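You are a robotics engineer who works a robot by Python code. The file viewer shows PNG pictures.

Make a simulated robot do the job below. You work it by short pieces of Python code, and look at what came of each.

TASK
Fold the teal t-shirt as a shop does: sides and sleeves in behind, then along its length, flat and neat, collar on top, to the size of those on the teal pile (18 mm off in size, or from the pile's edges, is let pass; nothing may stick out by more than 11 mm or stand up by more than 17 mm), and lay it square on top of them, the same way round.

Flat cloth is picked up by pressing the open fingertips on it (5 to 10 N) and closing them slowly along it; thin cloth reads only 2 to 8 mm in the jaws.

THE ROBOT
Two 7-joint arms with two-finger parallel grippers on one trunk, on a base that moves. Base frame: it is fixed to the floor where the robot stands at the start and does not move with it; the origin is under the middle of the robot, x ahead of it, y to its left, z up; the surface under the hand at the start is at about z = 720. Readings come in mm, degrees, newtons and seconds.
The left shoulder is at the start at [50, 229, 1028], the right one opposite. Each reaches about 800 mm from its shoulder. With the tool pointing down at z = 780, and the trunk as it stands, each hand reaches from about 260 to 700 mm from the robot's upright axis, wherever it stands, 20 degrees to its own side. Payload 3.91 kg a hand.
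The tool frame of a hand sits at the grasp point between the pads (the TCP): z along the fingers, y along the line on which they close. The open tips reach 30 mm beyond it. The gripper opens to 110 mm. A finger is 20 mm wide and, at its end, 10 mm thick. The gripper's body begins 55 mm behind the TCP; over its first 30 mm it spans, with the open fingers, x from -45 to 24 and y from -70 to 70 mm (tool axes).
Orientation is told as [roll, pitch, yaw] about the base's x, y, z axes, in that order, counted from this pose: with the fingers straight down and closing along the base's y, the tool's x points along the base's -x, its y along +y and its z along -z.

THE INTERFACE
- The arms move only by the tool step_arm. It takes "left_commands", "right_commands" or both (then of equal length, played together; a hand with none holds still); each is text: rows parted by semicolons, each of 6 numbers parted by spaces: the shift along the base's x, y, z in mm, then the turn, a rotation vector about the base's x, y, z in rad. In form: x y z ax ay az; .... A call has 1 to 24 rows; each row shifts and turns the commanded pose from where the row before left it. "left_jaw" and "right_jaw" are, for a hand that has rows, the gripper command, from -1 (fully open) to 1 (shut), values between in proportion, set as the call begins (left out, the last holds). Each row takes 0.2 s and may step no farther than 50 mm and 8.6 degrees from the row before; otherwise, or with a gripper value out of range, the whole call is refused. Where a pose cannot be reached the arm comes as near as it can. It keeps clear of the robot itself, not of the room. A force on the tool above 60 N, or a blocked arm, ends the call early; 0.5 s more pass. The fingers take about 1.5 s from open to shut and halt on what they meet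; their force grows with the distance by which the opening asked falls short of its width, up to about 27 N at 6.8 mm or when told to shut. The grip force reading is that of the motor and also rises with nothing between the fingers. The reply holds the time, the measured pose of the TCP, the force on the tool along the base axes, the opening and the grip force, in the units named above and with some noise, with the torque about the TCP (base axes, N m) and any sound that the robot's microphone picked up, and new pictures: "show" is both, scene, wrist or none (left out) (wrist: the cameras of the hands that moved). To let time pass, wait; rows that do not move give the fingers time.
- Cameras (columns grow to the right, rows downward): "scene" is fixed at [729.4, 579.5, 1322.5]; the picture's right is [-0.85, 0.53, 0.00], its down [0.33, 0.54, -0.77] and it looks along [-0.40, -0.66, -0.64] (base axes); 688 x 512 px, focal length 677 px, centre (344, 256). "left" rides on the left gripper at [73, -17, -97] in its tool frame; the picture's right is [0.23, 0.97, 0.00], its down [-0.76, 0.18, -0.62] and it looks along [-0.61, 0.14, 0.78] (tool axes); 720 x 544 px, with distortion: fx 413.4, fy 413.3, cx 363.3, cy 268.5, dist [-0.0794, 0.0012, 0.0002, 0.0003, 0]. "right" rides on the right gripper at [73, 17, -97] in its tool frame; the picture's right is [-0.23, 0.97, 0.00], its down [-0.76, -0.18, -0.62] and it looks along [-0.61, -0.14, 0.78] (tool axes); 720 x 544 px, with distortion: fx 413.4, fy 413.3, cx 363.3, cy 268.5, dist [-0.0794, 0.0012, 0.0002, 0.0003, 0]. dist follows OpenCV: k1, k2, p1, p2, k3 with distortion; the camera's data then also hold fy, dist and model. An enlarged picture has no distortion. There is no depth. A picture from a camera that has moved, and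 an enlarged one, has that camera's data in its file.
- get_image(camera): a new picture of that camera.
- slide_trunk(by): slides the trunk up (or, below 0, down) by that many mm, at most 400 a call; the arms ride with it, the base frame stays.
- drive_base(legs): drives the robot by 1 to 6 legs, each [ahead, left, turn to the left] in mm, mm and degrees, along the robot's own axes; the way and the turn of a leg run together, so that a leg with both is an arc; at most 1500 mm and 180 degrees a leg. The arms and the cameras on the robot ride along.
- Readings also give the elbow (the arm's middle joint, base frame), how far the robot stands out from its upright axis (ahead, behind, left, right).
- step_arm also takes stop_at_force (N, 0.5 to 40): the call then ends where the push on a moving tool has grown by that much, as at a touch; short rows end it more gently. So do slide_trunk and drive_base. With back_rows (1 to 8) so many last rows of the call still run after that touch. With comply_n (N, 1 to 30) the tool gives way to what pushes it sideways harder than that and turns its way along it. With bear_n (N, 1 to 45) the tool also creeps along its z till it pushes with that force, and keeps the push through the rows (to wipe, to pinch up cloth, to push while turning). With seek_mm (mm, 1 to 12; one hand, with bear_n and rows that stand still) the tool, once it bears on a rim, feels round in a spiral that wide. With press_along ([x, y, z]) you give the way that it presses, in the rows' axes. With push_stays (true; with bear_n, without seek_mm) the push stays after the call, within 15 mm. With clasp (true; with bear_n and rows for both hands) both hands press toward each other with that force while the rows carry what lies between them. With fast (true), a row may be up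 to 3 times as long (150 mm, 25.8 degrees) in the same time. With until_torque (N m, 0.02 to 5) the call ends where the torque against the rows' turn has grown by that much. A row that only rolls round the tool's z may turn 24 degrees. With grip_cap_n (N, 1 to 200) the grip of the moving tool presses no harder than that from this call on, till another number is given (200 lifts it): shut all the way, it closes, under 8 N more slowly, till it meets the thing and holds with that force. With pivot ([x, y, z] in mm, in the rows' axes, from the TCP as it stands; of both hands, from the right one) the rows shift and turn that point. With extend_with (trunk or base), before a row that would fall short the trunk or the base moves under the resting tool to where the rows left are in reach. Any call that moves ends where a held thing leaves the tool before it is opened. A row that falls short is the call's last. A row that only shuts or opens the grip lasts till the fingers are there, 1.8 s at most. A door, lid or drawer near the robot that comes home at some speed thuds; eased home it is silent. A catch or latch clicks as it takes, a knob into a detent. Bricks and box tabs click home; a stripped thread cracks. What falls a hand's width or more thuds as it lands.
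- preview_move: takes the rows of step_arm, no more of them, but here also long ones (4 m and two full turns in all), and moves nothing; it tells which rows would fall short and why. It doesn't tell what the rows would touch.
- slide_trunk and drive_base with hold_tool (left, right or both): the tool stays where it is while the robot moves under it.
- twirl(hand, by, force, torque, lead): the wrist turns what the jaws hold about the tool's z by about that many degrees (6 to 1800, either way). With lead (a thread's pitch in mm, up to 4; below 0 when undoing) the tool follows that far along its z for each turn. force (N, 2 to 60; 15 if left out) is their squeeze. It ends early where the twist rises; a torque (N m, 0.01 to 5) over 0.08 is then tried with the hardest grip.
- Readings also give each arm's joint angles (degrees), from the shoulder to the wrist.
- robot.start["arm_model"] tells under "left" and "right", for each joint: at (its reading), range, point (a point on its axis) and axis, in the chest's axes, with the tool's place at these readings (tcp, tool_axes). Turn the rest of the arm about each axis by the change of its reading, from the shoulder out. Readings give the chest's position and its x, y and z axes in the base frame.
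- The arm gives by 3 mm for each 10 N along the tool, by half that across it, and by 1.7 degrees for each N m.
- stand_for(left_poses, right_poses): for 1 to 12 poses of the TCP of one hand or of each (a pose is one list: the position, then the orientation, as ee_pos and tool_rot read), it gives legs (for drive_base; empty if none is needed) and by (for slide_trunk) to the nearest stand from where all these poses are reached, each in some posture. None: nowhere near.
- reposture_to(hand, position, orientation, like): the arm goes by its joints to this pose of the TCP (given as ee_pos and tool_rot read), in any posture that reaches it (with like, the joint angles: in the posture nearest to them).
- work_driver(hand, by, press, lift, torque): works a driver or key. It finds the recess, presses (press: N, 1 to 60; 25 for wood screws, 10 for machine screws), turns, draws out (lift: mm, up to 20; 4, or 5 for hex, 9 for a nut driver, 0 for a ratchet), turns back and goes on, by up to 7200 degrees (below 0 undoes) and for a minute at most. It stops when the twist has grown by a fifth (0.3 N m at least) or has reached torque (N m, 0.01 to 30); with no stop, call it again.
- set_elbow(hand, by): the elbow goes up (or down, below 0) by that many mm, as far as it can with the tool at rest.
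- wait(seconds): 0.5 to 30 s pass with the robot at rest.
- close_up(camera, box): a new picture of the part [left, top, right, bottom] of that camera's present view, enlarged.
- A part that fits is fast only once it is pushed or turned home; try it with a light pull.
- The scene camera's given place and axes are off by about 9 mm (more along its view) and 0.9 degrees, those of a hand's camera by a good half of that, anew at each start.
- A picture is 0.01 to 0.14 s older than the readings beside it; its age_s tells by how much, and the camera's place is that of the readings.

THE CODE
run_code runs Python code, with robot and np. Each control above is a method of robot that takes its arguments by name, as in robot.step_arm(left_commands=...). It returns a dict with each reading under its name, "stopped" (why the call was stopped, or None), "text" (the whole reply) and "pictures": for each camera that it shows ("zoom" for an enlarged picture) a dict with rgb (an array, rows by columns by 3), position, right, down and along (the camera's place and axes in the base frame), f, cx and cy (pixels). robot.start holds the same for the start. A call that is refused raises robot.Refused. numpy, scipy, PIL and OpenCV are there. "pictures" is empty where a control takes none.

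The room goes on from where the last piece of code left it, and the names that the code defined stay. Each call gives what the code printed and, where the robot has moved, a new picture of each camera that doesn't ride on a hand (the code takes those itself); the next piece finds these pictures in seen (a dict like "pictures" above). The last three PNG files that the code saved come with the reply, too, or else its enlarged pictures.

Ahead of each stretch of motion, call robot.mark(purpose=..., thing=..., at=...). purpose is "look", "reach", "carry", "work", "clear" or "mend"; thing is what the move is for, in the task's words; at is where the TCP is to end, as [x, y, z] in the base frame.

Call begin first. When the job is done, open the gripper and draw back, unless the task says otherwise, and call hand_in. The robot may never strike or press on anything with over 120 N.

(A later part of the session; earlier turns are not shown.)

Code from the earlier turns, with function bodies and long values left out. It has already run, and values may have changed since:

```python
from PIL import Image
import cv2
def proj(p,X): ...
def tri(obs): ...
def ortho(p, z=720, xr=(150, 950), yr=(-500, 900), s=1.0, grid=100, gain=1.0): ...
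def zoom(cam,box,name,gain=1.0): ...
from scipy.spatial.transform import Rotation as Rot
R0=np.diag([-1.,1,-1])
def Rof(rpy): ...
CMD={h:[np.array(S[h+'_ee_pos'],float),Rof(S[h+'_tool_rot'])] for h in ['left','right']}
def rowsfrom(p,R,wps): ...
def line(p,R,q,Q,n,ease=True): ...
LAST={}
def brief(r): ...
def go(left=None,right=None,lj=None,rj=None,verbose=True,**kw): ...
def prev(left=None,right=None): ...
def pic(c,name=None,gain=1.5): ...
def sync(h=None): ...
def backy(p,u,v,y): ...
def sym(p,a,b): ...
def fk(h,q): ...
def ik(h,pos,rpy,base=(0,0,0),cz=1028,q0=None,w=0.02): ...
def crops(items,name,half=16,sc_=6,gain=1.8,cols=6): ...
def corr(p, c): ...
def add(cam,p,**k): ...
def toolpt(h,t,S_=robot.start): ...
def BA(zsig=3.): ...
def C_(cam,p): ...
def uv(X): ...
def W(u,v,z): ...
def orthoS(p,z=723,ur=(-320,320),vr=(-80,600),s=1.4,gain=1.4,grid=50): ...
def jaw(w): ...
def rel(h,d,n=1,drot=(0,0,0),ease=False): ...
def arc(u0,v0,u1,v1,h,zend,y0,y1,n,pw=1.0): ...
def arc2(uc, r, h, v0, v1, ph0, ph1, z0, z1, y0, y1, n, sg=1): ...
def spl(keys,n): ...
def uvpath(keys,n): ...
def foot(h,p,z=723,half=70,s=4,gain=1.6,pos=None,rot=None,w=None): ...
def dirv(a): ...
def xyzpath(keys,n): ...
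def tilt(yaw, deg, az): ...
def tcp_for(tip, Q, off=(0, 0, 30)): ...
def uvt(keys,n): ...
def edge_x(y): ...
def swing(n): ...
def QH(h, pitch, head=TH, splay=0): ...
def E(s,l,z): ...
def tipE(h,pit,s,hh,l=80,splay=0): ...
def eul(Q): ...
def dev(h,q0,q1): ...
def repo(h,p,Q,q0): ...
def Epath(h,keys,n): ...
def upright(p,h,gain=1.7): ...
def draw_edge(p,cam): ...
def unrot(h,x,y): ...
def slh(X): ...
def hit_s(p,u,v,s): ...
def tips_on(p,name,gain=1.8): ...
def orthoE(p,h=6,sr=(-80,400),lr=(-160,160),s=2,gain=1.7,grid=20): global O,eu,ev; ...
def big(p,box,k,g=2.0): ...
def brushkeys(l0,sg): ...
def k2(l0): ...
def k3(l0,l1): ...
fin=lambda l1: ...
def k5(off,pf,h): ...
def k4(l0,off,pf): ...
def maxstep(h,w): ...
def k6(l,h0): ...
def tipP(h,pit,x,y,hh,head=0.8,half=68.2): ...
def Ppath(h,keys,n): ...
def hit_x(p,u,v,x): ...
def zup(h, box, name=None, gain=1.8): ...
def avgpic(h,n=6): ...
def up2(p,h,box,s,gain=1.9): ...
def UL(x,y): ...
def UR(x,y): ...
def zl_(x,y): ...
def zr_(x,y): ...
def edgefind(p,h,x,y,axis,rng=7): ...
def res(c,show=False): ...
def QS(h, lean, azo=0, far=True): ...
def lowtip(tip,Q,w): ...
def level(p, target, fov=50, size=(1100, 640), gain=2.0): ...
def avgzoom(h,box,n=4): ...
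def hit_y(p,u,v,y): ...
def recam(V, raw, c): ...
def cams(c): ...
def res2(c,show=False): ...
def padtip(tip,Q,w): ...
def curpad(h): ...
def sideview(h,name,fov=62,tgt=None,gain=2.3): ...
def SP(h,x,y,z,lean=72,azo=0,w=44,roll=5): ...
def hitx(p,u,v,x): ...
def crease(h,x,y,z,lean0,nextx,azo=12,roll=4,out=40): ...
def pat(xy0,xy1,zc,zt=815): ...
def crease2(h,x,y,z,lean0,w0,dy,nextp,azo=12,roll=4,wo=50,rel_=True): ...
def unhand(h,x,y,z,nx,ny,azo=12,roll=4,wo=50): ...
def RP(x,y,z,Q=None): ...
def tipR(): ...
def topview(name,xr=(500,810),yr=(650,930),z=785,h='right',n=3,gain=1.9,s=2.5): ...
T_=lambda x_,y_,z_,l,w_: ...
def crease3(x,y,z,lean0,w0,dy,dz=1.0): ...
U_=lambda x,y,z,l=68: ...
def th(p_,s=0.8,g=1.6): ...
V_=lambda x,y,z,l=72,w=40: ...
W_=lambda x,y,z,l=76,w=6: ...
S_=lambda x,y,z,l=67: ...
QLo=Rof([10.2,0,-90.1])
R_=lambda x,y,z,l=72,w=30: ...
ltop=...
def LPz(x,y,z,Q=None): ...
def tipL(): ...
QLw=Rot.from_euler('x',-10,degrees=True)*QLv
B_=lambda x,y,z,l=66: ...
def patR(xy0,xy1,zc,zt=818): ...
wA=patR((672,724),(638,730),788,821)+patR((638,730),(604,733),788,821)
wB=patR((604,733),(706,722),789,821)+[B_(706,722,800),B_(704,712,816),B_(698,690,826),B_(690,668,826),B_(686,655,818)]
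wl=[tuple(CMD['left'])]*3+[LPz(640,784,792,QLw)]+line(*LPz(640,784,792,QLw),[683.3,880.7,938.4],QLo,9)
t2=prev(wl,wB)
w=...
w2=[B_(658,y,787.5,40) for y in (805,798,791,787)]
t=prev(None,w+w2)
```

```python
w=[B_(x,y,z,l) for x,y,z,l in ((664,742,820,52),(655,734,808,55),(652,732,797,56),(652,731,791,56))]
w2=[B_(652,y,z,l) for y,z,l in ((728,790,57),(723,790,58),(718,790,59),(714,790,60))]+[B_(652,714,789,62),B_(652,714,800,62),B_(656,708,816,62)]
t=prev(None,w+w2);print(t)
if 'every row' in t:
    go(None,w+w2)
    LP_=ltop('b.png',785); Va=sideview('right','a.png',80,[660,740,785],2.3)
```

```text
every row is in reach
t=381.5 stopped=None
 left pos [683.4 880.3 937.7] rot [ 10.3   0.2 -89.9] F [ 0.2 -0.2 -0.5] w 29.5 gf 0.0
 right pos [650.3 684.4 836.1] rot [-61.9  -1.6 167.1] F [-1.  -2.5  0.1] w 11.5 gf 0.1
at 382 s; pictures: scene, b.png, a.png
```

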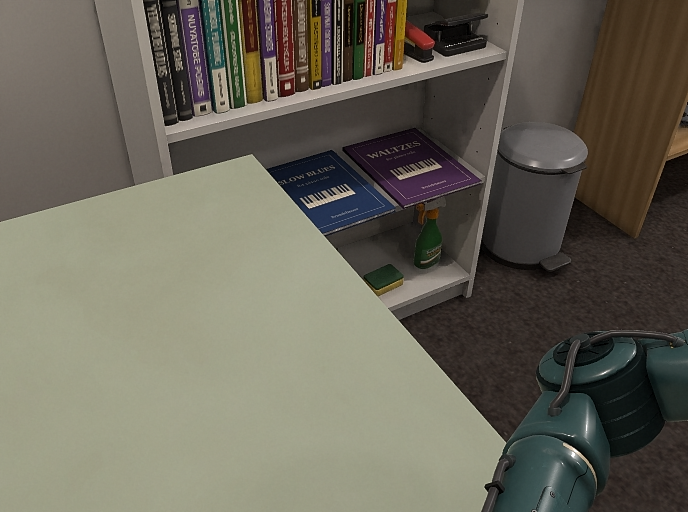

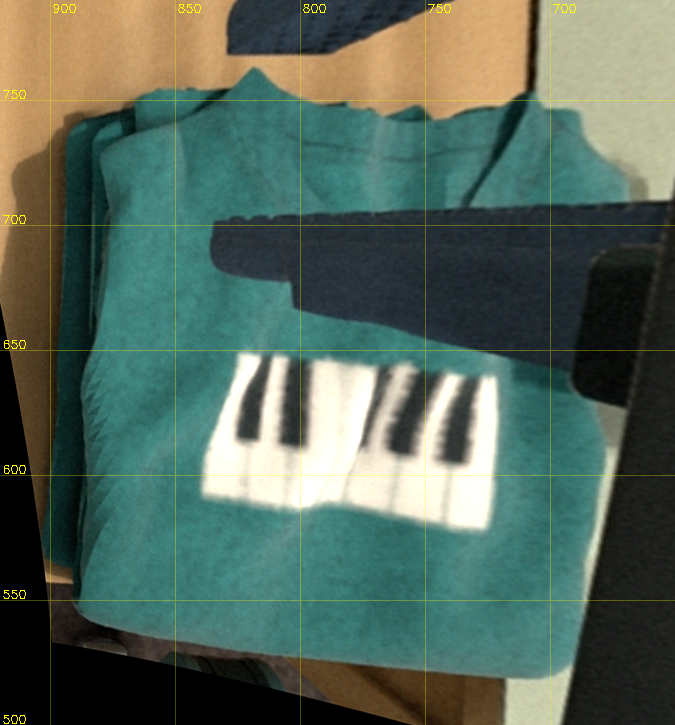

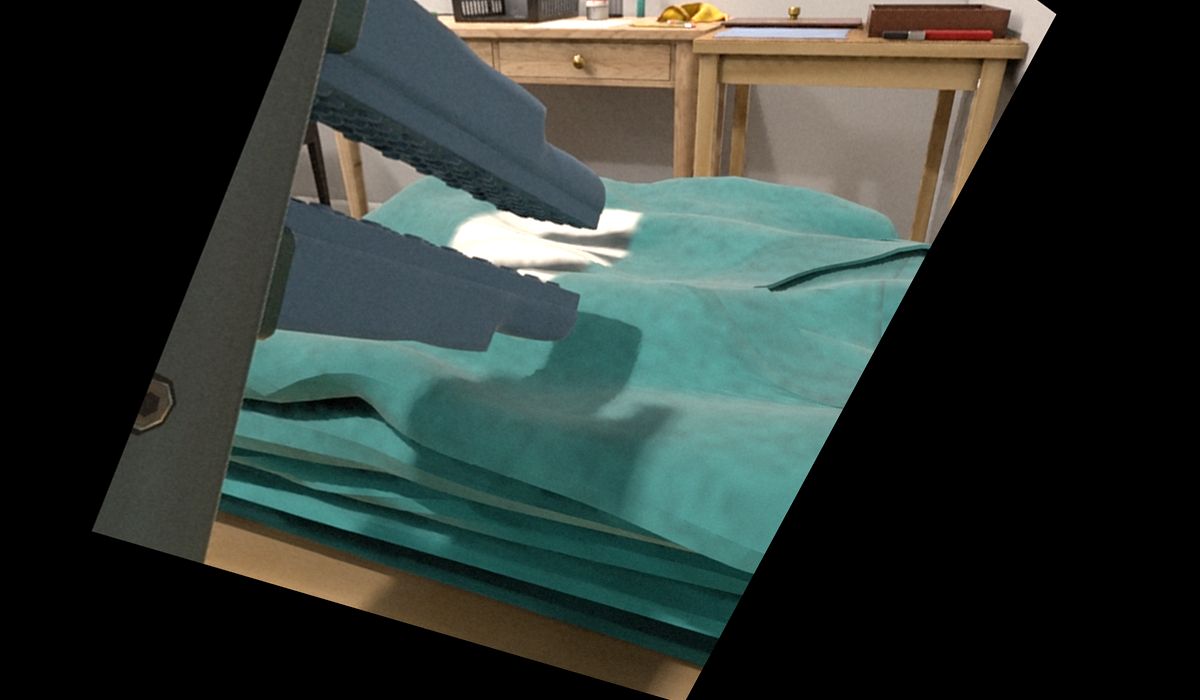

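```python
w=[B_(x,y,z,l) for x,y,z,l in ((658,690,818,64),(661,665,812,68),(664,645,795,72),(666,632,778,76),(667,628,772,78))]
t=prev(None,w);print(t)
if 'every row' in t:
    robot.mark(purpose='clear',thing="teal t-shirt",at=[float(v) for v in w[-1][0]])
    go(None,w,rj=jaw(60))
    Va=sideview('right','a.png',64,[660,760,785],2.3); print(Va['position'],LAST['right_elbow'])
    im=Va['rgb'].copy()
    for y,col in ((700,(255,0,0)),(870,(255,255,0))):
        for z in (770,790,800,810):
            a,b=proj(Va,[540,y,z]),proj(Va,[770,y,z]); cv2.line(im,tuple(int(v) for v in a),tuple(int(v) for v in b),col,1); cv2.putText(im,f'{y}/{z}',tuple(int(v) for v in b),0,0.4,col,1)
    Image.fromarray(im).save('b.png')
```

```text
every row is in reach
t=383.0 stopped=None
 left pos [683.4 880.4 937.8] rot [ 10.3   0.2 -89.9] F [ 0.2 -0.1 -0.4] w 29.5 gf 0.0
 right pos [661.3 600.4 784.4] rot [-78.   -1.8 167.5] F [-1.  -3.1 -0.2] w 59.8 gf 0.0
[709.86563073 488.76190209 792.79369995] [321.9, 407.0, 828.1]
at 383 s; pictures: scene, a.png, b.png
```

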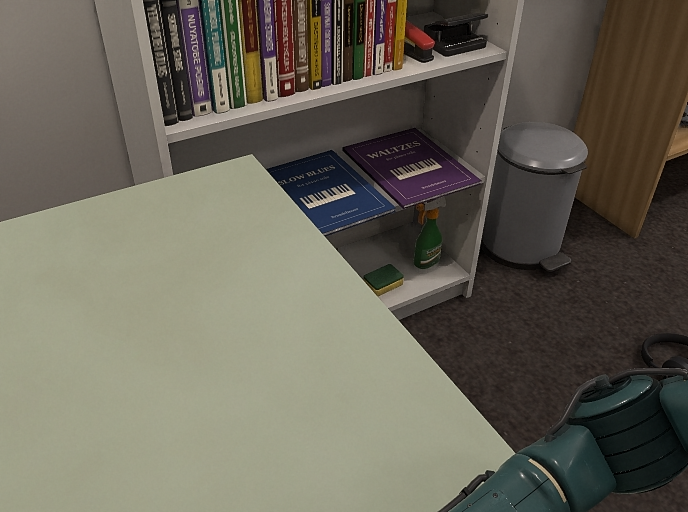

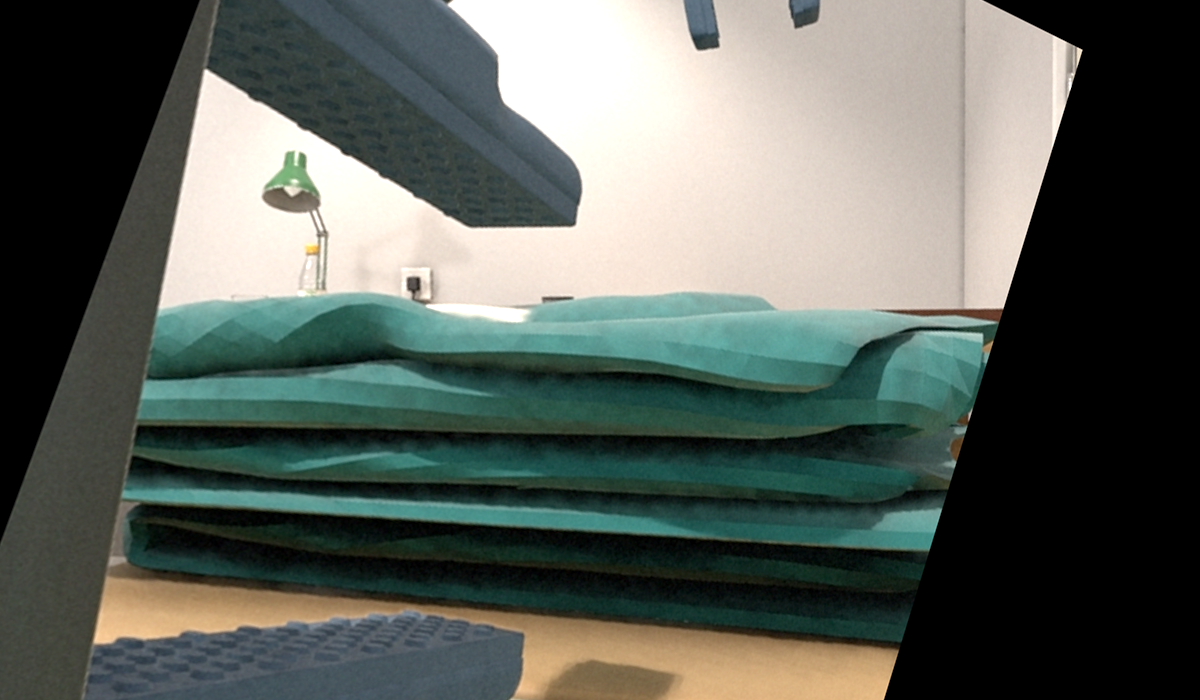

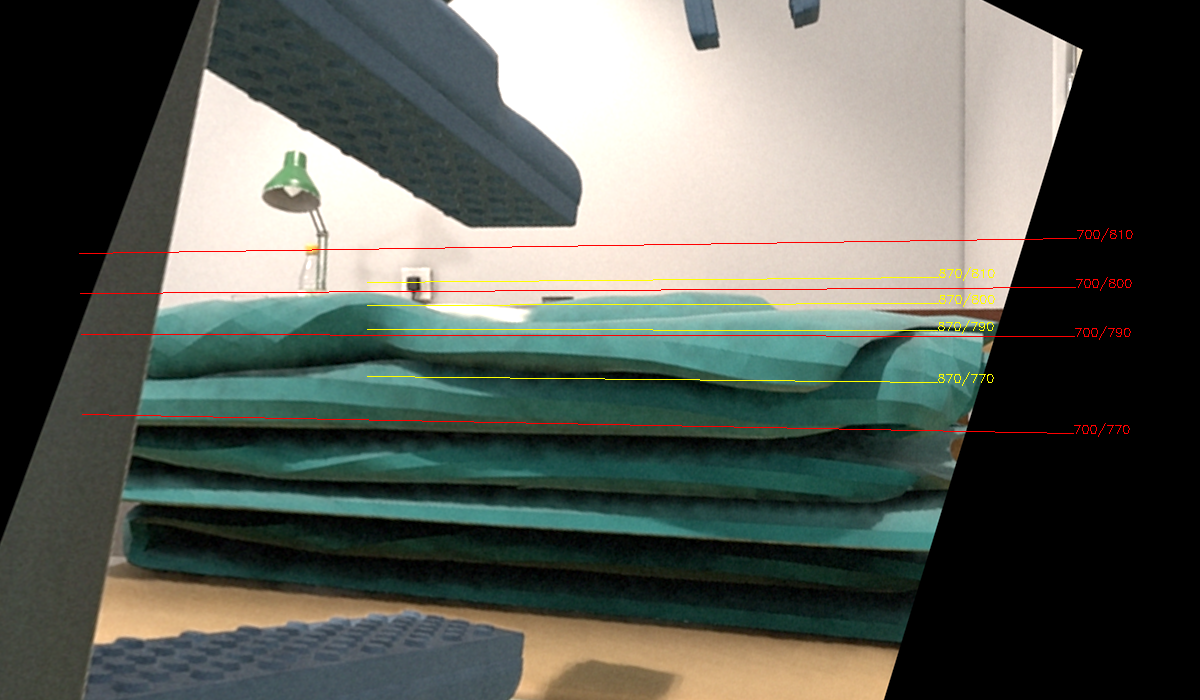

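```python
QP=tilt(-90,6,-90)   # leaning a little toward the middle
def patL(pts,zc=776.5,zt=810,Q=QP,first=True):
    w=[]
    for i,(x,y) in enumerate(pts):
        if i>0:
            x0,y0=pts[i-1]; d=np.hypot(x-x0,y-y0); n=max(1,int(np.ceil(d/45)))
            w+=[LPz(x0,y0,zc+14,Q)]+[LPz(x0+(x-x0)*f,y0+(y-y0)*f,zt,Q) for f in np.linspace(0.12,0.92,n+1)]
        w+=[LPz(x,y,zc+17,Q),LPz(x,y,zc+6,Q),LPz(x,y,zc+1,Q),LPz(x,y,zc,Q)]
    return w
w0=line(*CMD['left'],*LPz(695,866,814,QP),6)
w1=patL([(695,865),(672,867)])
t=prev(w0+w1);print(t,len(w0+w1))
if 'every row' in t:
    robot.mark(purpose='mend',thing="folds of the teal t-shirt (pat flat)",at=[float(v) for v in w1[-1][0]])
    go(w0+w1,None); print(tipL())
    w2=[LPz(672,867,790,QP),LPz(665,868,810,QP),LPz(640,871,814,QP)]; go(w2,None,verbose=False)
    def prof(name):
        V=sideview('right',name,64,[660,760,785],2.3); im=V['rgb'].copy()
        for y,col in ((700,(255,0,0)),(870,(255,255,0))):
            for z in (790,800):
                for x in range(540,771,10):
                    a=proj(V,[x,y,z]); cv2.circle(im,(int(a[0]),int(a[1])),2 if x%50==0 else 1,col,-1)
                    if x%50==0 and z==800: cv2.putText(im,str(x),(int(a[0])-12,int(a[1])-(25 if y==700 else 40)),0,0.45,col,1)
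        Image.fromarray(im).save(name); return V
    Va=prof('a.png')
```

```text
every row is in reach 17
t=386.6 stopped=None
 left pos [672.9 869.8 805.8] rot [ -0.3  -5.8 -90. ] F [-0.1  0.1  1.3] w 29.5 gf 0.2
 right pos [660.6 601.1 784.7] rot [-77.9  -1.8 167.5] F [-1.1 -2.9  0.1] w 59.8 gf 0.0
[672.74292109 866.76835264 775.95398786]
at 388 s; pictures: scene, a.png
```

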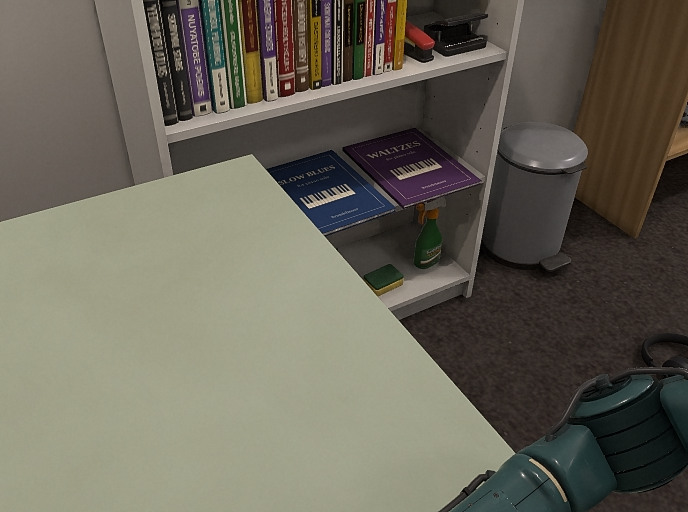

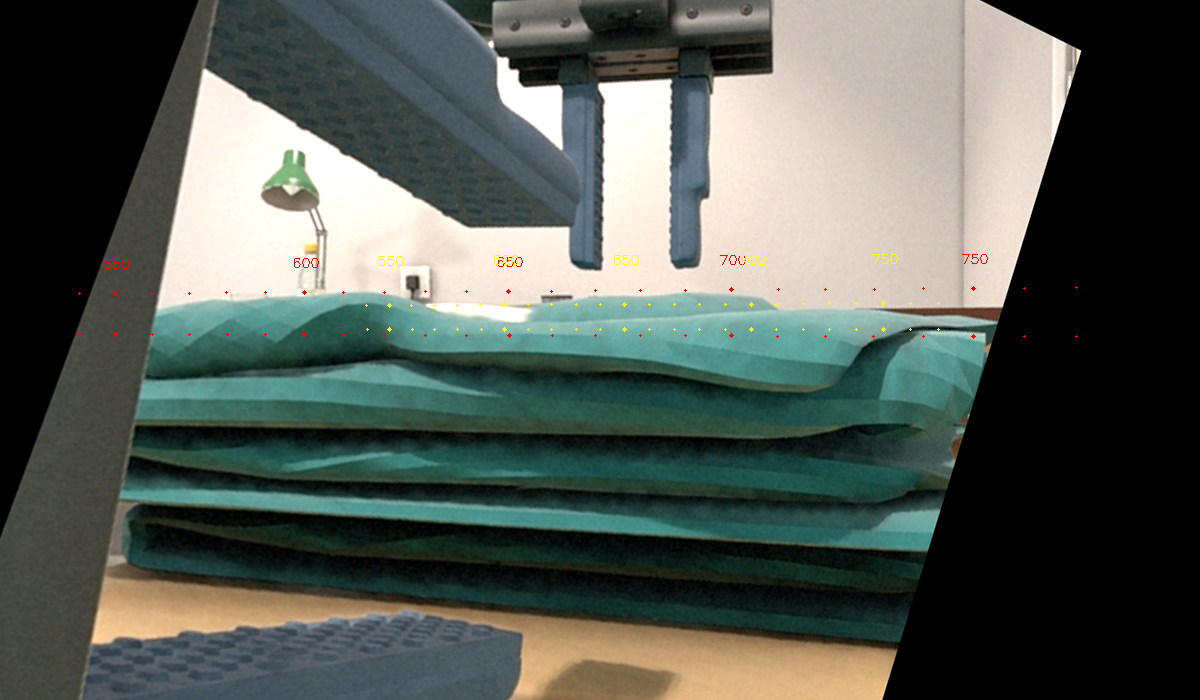

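```python
QV=tilt(-90,0,0)
w0=line(*CMD['left'],*LPz(676,770,814,QV),4)+[LPz(676,768,z,QV) for z in (800,789)]
w1=[LPz(676,768,z,QV) for z in (784,780,777,774,771)]
t=prev(w0+w1);print(t)
if 'every row' in t:
    go(w0,None,verbose=False); go(w1,None,stop_at_force=5); print(tipL()); sync('left')
    w2=[LPz(676,768,790,QV),LPz(670,762,812,QV),LPz(640,735,818,QV),LPz(614,712,815,QV)]
    go(w2,None,verbose=False); Va=prof('a.png'); Image.fromarray(upright(avgpic('left',3),'left',1.9)).save('b.png')
```

```text
every row is in reach
t=391.1 stopped=stopped in row 5 (left hand): the force on the tool changed by as much as was asked; the commanded pose now lies on the row's line, as far along as the tool got
 left pos [676.6 767.4 804.7] rot [  0.1   0.3 -90. ] F [ 0.2 -0.3  2.8] w 29.5 gf 0.0
 right pos [660.4 600.9 784.8] rot [-77.9  -1.8 167.5] F [-1.  -2.7  0. ] w 59.8 gf 0.0
[676.65235985 767.55707868 774.70045692]
at 392 s; pictures: scene, a.png, b.png
```

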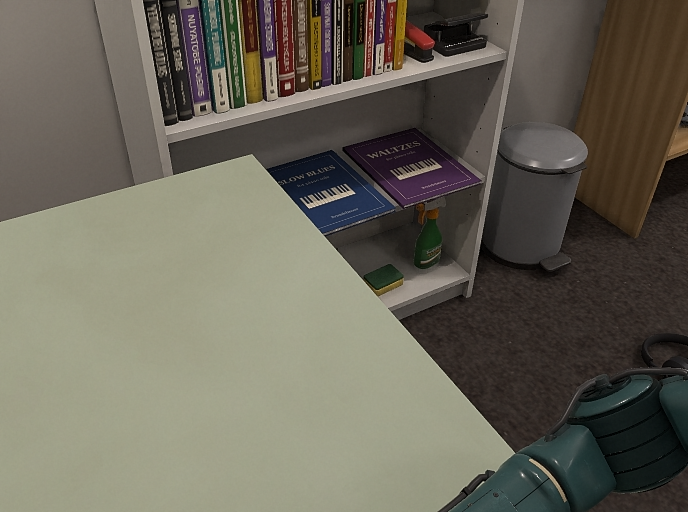

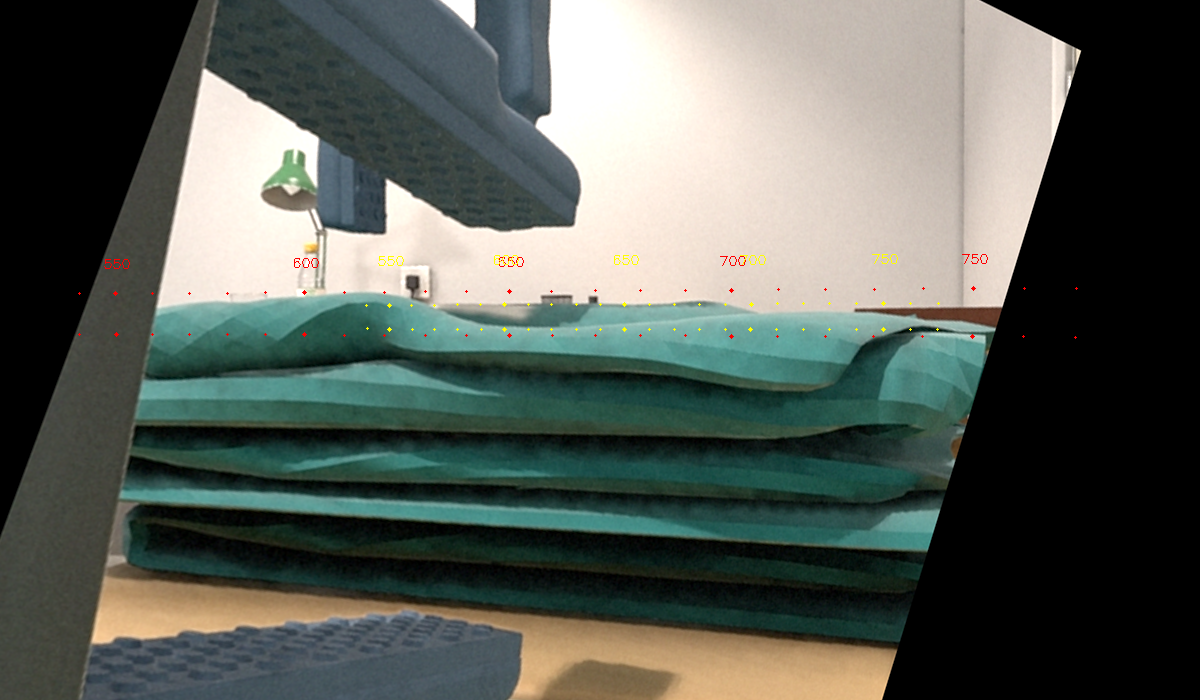

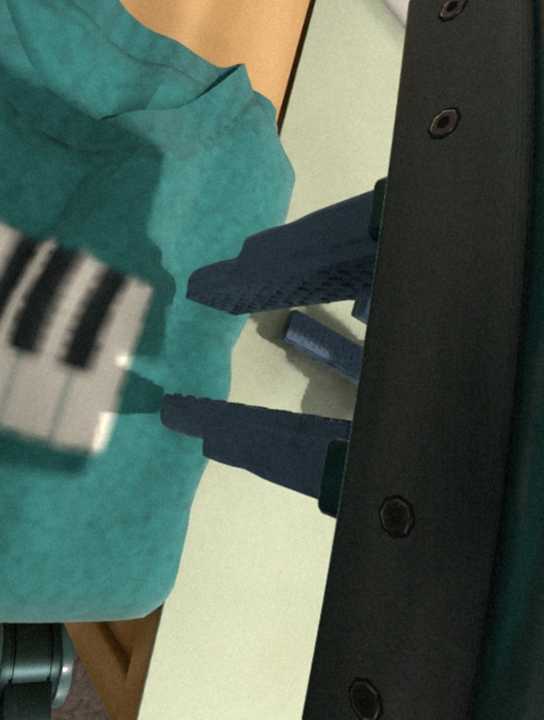

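```python
w0=[LPz(598,706,812,QV),LPz(594,704,800,QV),LPz(593,704,789,QV)]
w1=[LPz(593,704,z,QV) for z in (783,779,776,773.5,773.5)]
w2=[LPz(593,704,790,QV)]+[LPz(x,y,z,QV) for x,y,z in ((593,715,810),(593,750,818),(593,795,820),(594,840,818),(595,868,810),(595,873,797),(595,873,785),(595,873,777),(595,873,774),(595,873,774),(595,873,790),(596,872,812))]
t=prev(w0+w1+w2);print(t)
if 'every row' in t:
    go(w0+w1,None); go(w2,None); Va=prof('a.png')
```

```text
every row is in reach
t=394.1 stopped=None
 left pos [592.9 703.8 804.9] rot [ -0.2   0.  -90.1] F [-0.3  0.7  5. ] w 29.5 gf 0.0
 right pos [660.3 600.9 785. ] rot [-77.9  -1.8 167.5] F [-1.  -2.6 -0.1] w 59.8 gf 0.1
t=397.1 stopped=None
 left pos [595.2 872.3 841.1] rot [ -0.2  -0.1 -90.1] F [-0.1  0.  -0.2] w 29.5 gf 0.1
 right pos [660.5 600.8 784.7] rot [-77.9  -1.8 167.5] F [-1.1 -2.8  0. ] w 59.8 gf 0.0
at 397 s; pictures: scene, a.png
```

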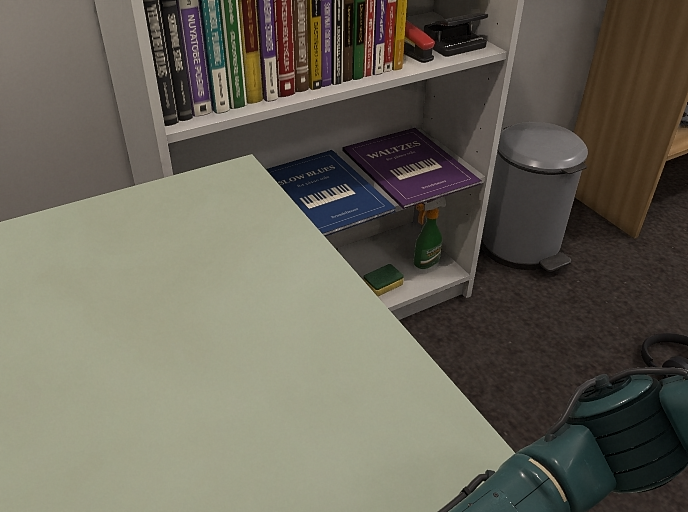

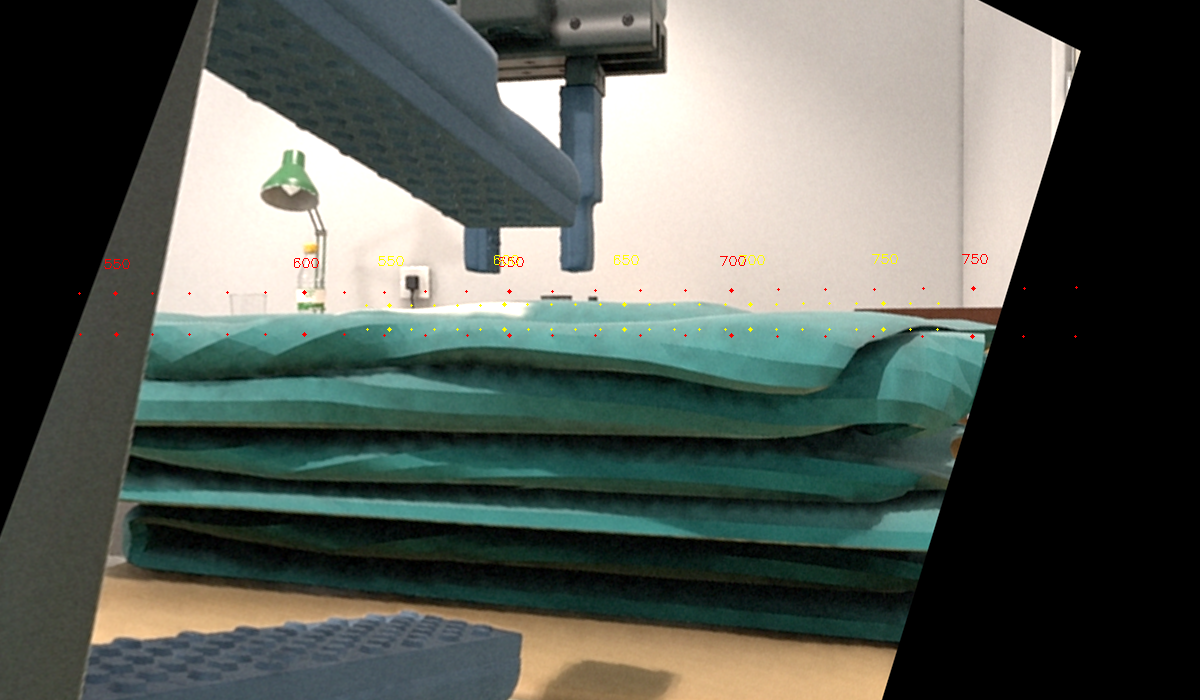

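```python
w0=[LPz(x,y,z,QV) for x,y,z in ((610,850,818),(632,812,820),(650,783,814),(654,776,801),(654,775,789))]
w1=[LPz(654,775,z,QV) for z in (782,777,774,772.5,772.5)]
w2=[LPz(654,775,790,QV)]+[LPz(x,y,z,QV) for x,y,z in ((660,767,811),(682,738,817),(703,712,812),(707,706,799),(707,705,787),(707,705,778),(707,705,774),(707,705,773.5),(707,705,790),(702,712,812),(685,740,835))]
t=prev(w0+w1+w2);print(t)
if 'every row' in t:
    go(w0+w1,None); go(w2,None); Va=prof('a.png'); Image.fromarray(upright(avgpic('left',3),'left',1.9)).save('b.png')
```

```text
left hand would fall short: row 14, 15 (row 14: joint 2 at its end (1 is at the shoulder); short by 27.0 mm and 0.0 degrees; another posture of the arm reaches the last pose; with extend_with the robot looks for a place from which the rows are in reach)
at 397 s; pictures: scene
```

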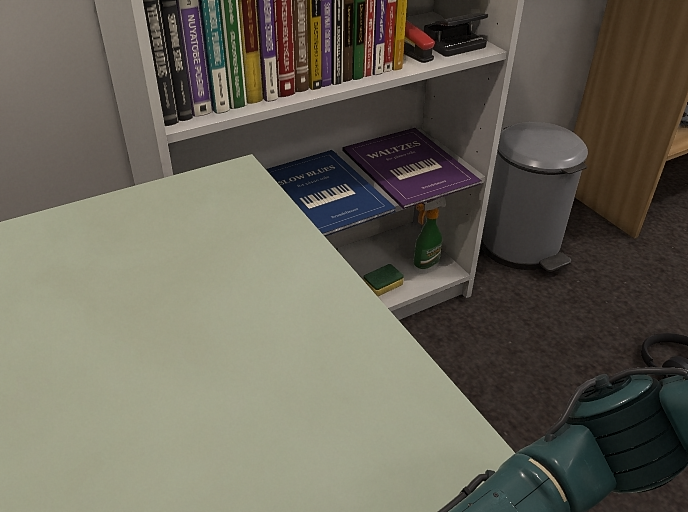

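```python
w2=[LPz(654,775,790,QV),LPz(652,782,812,QV),LPz(640,810,835,QV)]
t=prev(w0+w1+w2);print(t)
if 'every row' in t:
    go(w0+w1,None); go(w2,None); Va=prof('a.png'); Image.fromarray(upright(avgpic('left',3),'left',1.9)).save('b.png')
```

```text
every row is in reach
t=399.2 stopped=None
 left pos [653.9 775.1 804. ] rot [  0.1  -0.2 -90. ] F [-0.4  0.3  5.8] w 29.5 gf 0.1
 right pos [660.2 600.9 785.1] rot [-77.9  -1.8 167.5] F [-1.  -2.6  0.2] w 59.8 gf 0.1
t=400.5 stopped=None
 left pos [639.4 810.1 864.3] rot [  0.   -0.1 -90.1] F [-0.1 -0.1 -0.2] w 29.5 gf 0.1
 right pos [660.6 600.7 784.7] rot [-77.9  -1.8 167.5] F [-1.2 -2.7  0.2] w 59.8 gf 0.1
at 400 s; pictures: scene, a.png, b.png
```

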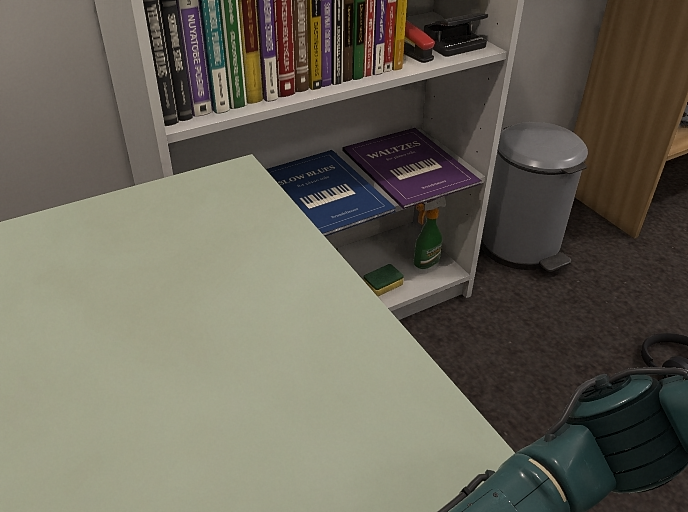

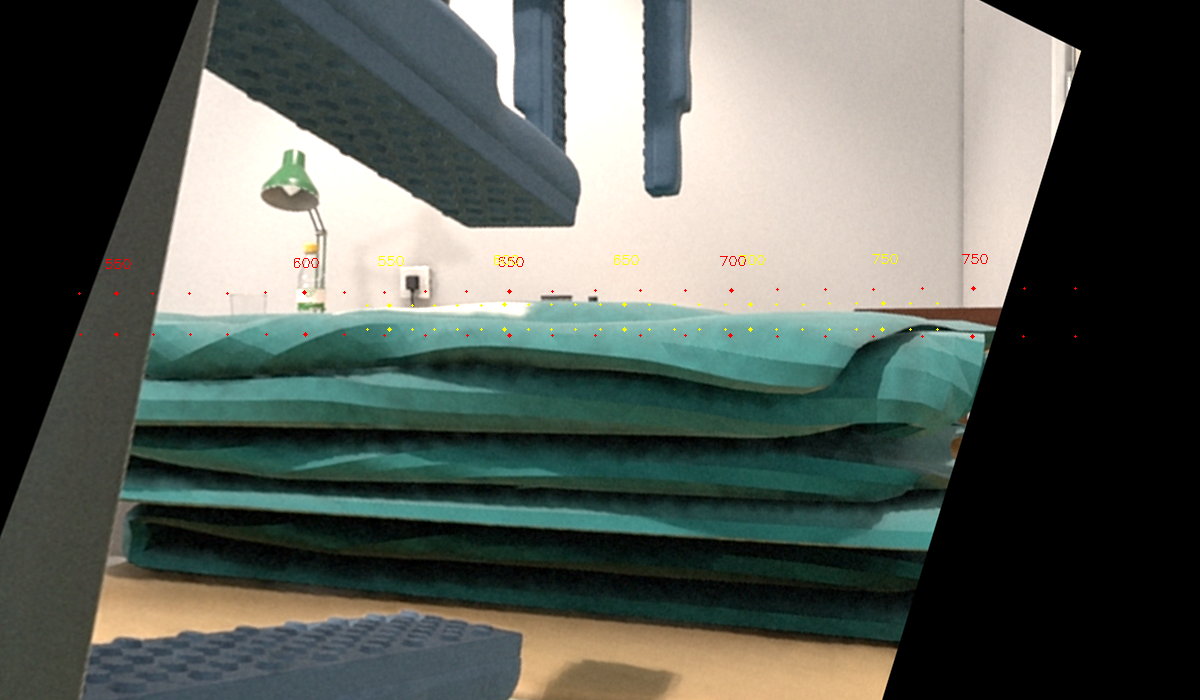

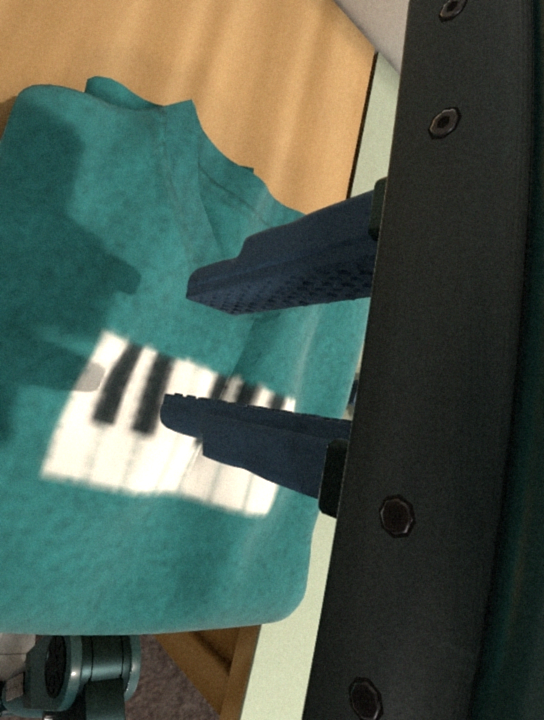

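```python
import inspect
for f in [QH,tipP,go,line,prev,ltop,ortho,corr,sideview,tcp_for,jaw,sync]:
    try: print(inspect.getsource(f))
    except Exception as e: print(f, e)
from PIL import Image
r=robot.get_image(camera='scene'); Image.fromarray(r['pictures']['scene']['rgb']).save('s.png')
r=robot.get_image(camera='left'); Image.fromarray(r['pictures']['left']['rgb']).save('l.png')
r=robot.get_image(camera='right'); Image.fromarray(r['pictures']['right']['rgb']).save('r.png')
print(r['text'])
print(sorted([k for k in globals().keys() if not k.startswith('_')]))
```

```text
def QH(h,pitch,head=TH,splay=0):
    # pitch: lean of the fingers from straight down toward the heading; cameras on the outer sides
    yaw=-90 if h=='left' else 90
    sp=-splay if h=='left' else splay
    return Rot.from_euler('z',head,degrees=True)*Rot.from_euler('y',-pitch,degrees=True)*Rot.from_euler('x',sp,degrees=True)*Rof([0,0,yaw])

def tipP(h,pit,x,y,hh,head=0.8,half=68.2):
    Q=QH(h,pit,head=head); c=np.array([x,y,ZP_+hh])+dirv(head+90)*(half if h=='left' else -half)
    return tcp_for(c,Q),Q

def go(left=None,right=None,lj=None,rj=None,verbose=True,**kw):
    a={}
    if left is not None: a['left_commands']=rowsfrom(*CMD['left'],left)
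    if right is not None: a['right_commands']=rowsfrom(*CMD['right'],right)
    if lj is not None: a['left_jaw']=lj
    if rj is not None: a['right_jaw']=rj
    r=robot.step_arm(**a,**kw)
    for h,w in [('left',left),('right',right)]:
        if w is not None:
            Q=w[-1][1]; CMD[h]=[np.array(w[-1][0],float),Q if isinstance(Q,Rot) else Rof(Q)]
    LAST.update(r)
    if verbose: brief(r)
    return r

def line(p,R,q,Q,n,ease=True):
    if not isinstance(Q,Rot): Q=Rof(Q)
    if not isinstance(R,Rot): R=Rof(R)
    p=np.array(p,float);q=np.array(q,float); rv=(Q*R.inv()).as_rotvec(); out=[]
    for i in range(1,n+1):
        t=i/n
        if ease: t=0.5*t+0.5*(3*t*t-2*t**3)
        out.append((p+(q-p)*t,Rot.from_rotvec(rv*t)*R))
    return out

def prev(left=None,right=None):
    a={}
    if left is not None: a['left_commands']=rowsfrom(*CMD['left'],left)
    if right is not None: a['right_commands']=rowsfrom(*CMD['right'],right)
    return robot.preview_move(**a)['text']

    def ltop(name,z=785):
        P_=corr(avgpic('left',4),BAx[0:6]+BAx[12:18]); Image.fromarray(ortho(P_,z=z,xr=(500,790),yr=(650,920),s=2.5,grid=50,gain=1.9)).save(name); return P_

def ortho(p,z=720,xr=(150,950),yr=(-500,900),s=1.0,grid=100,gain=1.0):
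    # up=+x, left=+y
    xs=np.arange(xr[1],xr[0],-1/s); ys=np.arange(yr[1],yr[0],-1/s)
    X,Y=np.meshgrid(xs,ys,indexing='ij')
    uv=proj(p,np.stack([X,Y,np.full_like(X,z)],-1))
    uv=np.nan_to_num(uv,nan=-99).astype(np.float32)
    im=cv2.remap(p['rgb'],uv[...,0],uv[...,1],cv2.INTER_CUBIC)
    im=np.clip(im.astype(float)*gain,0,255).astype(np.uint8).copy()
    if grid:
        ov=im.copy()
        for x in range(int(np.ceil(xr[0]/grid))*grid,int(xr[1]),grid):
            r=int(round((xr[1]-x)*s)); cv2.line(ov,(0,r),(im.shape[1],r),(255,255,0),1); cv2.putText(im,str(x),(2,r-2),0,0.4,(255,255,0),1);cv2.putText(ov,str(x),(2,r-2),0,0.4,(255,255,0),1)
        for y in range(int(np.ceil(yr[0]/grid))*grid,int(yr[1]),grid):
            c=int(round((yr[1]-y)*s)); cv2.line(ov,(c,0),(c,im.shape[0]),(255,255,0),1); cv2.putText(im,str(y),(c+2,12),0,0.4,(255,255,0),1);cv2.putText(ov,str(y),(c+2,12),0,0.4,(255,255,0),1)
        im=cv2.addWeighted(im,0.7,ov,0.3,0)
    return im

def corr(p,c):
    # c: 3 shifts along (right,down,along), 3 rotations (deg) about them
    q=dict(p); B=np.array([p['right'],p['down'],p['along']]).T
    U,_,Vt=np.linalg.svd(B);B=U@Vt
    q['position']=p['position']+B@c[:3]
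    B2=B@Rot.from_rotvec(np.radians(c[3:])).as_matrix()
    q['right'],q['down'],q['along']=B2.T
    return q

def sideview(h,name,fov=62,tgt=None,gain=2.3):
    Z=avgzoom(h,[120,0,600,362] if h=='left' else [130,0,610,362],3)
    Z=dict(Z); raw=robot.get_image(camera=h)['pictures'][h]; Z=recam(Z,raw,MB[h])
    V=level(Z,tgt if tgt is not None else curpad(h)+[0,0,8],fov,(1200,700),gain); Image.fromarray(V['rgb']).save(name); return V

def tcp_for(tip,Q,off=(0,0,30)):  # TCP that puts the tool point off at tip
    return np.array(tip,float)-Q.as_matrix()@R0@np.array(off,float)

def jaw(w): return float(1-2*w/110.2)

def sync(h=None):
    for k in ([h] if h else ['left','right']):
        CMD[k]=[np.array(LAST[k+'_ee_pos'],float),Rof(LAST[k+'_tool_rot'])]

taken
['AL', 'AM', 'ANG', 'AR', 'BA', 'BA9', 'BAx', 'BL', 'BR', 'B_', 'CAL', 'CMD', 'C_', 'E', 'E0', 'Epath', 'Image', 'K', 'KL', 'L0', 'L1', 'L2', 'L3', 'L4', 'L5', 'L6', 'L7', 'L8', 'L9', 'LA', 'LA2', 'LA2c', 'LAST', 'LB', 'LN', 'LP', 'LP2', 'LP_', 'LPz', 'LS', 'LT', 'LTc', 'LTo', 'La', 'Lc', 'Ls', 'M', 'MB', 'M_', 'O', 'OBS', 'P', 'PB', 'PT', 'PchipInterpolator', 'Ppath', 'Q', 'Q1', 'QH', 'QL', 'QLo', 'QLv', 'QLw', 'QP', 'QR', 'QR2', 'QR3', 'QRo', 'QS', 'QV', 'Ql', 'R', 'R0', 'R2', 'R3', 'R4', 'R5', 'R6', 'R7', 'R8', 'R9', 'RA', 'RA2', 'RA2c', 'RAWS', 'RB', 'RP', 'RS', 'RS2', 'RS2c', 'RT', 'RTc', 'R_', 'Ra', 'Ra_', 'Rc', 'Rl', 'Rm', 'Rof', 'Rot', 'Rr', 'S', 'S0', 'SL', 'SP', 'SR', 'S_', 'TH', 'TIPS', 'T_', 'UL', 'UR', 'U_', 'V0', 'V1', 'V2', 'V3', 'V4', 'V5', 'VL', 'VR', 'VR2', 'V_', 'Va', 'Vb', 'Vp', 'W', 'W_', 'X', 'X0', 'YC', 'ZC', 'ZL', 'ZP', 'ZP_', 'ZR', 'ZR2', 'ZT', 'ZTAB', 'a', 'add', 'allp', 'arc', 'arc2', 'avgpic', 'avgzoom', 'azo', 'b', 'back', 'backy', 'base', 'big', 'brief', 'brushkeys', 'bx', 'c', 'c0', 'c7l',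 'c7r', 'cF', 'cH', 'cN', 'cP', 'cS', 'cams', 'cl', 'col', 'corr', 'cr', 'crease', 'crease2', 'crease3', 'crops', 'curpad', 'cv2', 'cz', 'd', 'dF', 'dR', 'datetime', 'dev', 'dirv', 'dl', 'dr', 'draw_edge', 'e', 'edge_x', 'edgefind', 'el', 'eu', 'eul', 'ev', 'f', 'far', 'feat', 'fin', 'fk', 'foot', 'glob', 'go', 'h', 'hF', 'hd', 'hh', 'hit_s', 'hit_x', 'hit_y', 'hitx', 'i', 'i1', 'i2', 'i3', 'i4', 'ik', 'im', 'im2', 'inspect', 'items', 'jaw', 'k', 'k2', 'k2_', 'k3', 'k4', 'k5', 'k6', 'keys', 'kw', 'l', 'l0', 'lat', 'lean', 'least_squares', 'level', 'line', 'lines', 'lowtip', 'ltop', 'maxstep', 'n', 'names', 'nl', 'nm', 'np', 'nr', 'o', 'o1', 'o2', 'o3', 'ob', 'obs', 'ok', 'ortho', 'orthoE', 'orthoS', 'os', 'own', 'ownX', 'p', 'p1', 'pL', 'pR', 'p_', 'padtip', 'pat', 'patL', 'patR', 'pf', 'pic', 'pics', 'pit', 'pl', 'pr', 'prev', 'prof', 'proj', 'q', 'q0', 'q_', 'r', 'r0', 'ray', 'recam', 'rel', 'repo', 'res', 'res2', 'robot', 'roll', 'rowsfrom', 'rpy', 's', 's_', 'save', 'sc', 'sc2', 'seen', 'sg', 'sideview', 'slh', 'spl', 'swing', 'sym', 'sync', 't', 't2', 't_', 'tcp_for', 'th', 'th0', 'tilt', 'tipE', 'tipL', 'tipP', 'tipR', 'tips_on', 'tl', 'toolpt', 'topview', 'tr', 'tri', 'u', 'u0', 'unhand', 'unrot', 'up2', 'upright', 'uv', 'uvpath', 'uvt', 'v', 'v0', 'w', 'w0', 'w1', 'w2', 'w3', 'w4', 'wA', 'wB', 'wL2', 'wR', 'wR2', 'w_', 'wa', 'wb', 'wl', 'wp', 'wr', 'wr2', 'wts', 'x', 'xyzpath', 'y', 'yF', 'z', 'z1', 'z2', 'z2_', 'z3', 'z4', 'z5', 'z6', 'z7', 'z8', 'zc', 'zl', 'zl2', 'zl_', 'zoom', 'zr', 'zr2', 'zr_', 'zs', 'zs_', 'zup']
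at 400 s; pictures: s.png, l.png, r.png
```

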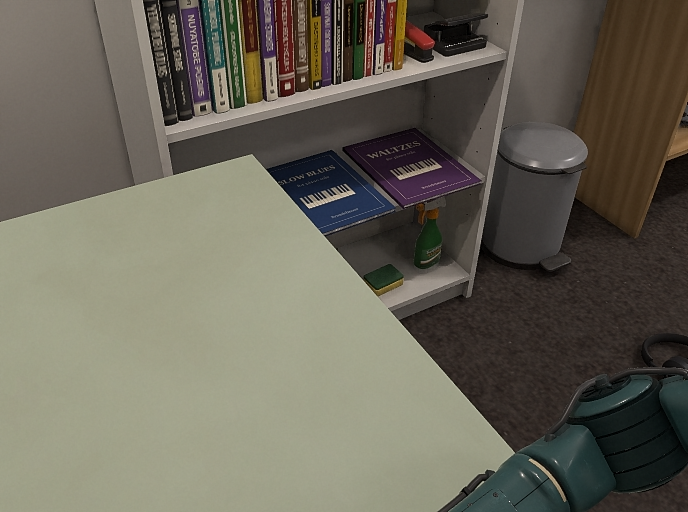

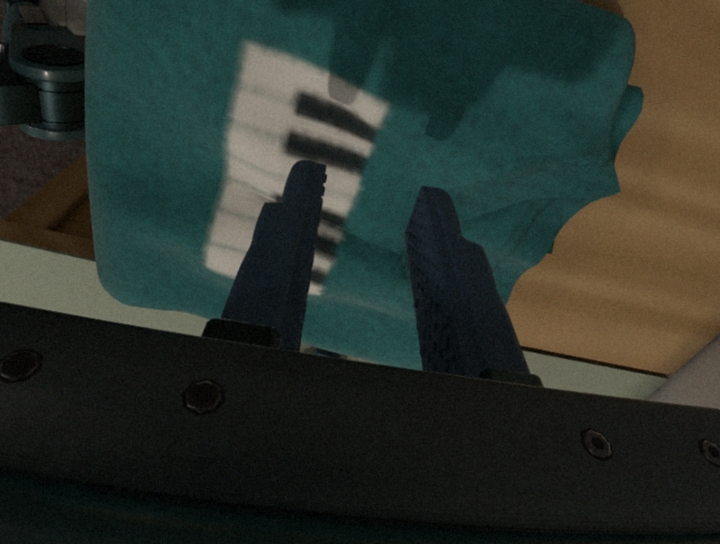

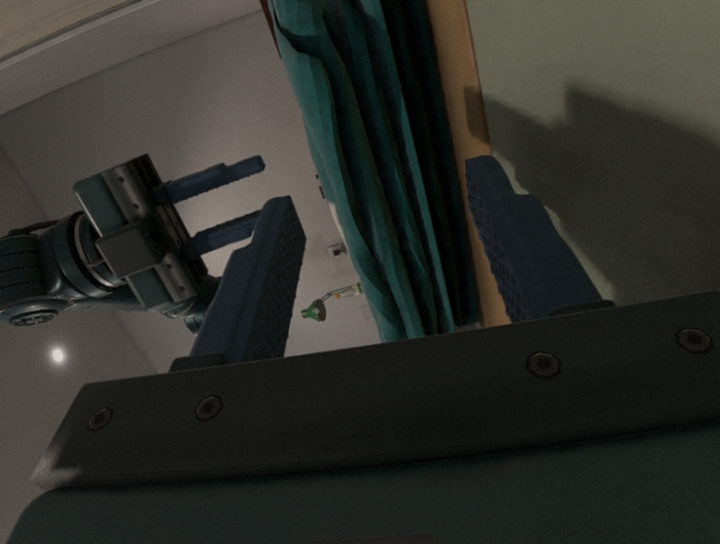

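```python
V=prof('prof.png')
print(LAST['text'])
```

```text
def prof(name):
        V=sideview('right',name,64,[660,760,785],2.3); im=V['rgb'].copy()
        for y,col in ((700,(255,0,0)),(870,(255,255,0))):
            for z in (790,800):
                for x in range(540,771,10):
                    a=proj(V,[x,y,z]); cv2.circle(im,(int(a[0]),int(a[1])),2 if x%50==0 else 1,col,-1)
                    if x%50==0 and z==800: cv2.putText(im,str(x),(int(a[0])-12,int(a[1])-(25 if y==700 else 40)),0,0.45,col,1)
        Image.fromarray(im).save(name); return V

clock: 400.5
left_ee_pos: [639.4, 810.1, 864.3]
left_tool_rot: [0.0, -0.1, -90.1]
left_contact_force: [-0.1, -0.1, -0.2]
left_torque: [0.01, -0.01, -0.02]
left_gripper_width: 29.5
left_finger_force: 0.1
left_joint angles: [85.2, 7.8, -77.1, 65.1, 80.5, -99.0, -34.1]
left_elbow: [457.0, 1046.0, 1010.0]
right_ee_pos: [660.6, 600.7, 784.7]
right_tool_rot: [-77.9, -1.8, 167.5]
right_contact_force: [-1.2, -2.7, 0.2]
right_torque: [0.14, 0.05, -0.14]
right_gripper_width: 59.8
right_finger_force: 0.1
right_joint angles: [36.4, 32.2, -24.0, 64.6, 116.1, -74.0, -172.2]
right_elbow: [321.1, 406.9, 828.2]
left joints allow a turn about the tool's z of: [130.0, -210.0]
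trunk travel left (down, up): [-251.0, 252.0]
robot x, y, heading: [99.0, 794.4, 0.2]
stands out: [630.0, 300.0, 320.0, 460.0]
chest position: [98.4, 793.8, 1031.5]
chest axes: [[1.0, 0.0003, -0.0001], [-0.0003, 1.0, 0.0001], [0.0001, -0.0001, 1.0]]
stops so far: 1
at 400 s; pictures: prof.png
```

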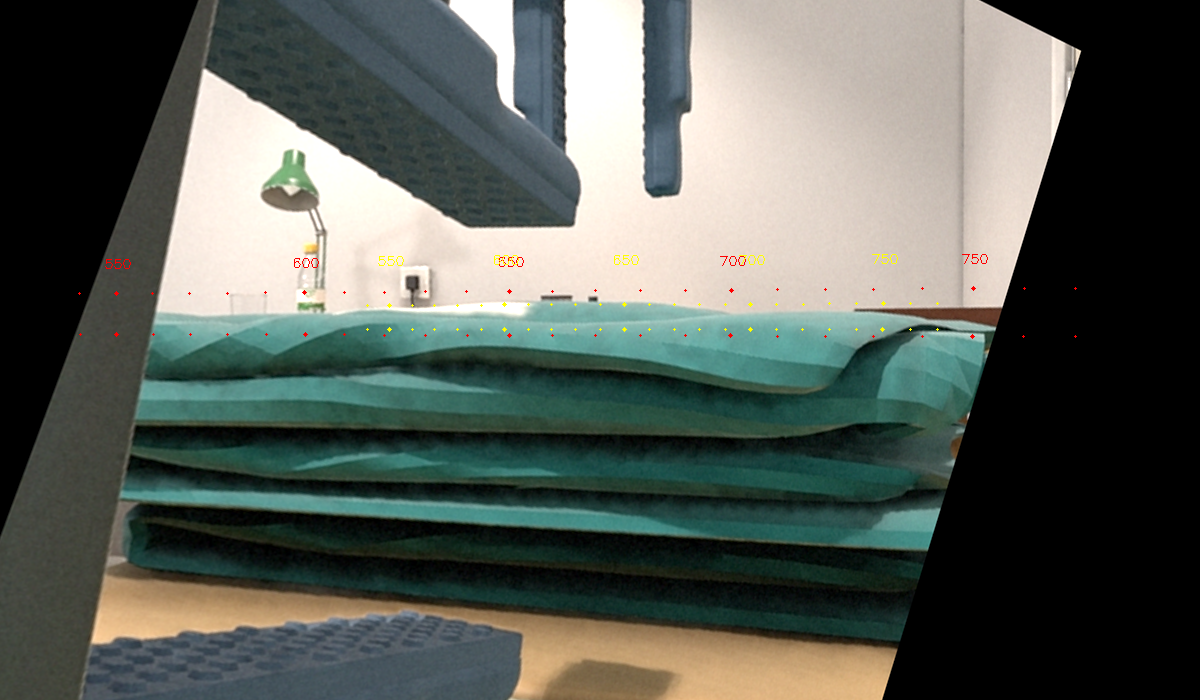

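```python
sync()
def QPush(pit,head): return Rot.from_euler('z',head,degrees=True)*Rot.from_euler('y',-pit,degrees=True)
Qp=QPush(8,-3)
print((Qp.as_matrix()@R0).round(2))
pL=tcp_for([478,797,790],Qp); print(pL)
p0,Q0=CMD['left']
wl=line(p0,Q0,pL,Qp,14)
# bow: keep the height until behind the pile
wl=[(p+np.array([0,0,42*np.sin(np.pi*((i+1)/14)**1.5)]),Q) for i,(p,Q) in enumerate(wl)]
for p,Q in wl: print(p.round(0), Q.as_euler('xyz',degrees=True).round(0))
pr0,Qr0=CMD['right']
wr=line(pr0,Qr0,pr0+[-95,-10,3],Qr0,14)
print(prev(wl,wr))
print(robot.preview_move(left_commands=rowsfrom(*CMD['left'],wl+[(tcp_for([490,797,736],Qp),Qp),(tcp_for([570,793,736],Qp),Qp)]))['text'])
```

```text
[[-0.99  0.05  0.14]
 [ 0.05  1.   -0.01]
 [-0.14  0.   -0.99]]
[473.83052893 797.21851272 819.70804206]
[632. 810. 865.] [  0.  -0. -86.]
[623. 809. 867.] [  1.  -1. -81.]
[612. 808. 870.] [  1.  -1. -76.]
[599. 807. 873.] [  1.  -2. -69.]
[586. 806. 876.] [  1.  -3. -62.]
[571. 805. 878.] [  2.  -3. -54.]
[557. 804. 880.] [  2.  -4. -47.]
[542. 803. 879.] [  2.  -5. -39.]
[528. 801. 876.] [  1.  -6. -31.]
[514. 800. 870.] [  1.  -6. -24.]
[501. 799. 861.] [  1.  -7. -18.]
[490. 798. 849.] [  1.  -7. -12.]
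[481. 798. 835.] [ 0. -8. -7.]
[474. 797. 820.] [-0. -8. -3.]
every row is in reach
every row is in reach
at 400 s; pictures: scene
```

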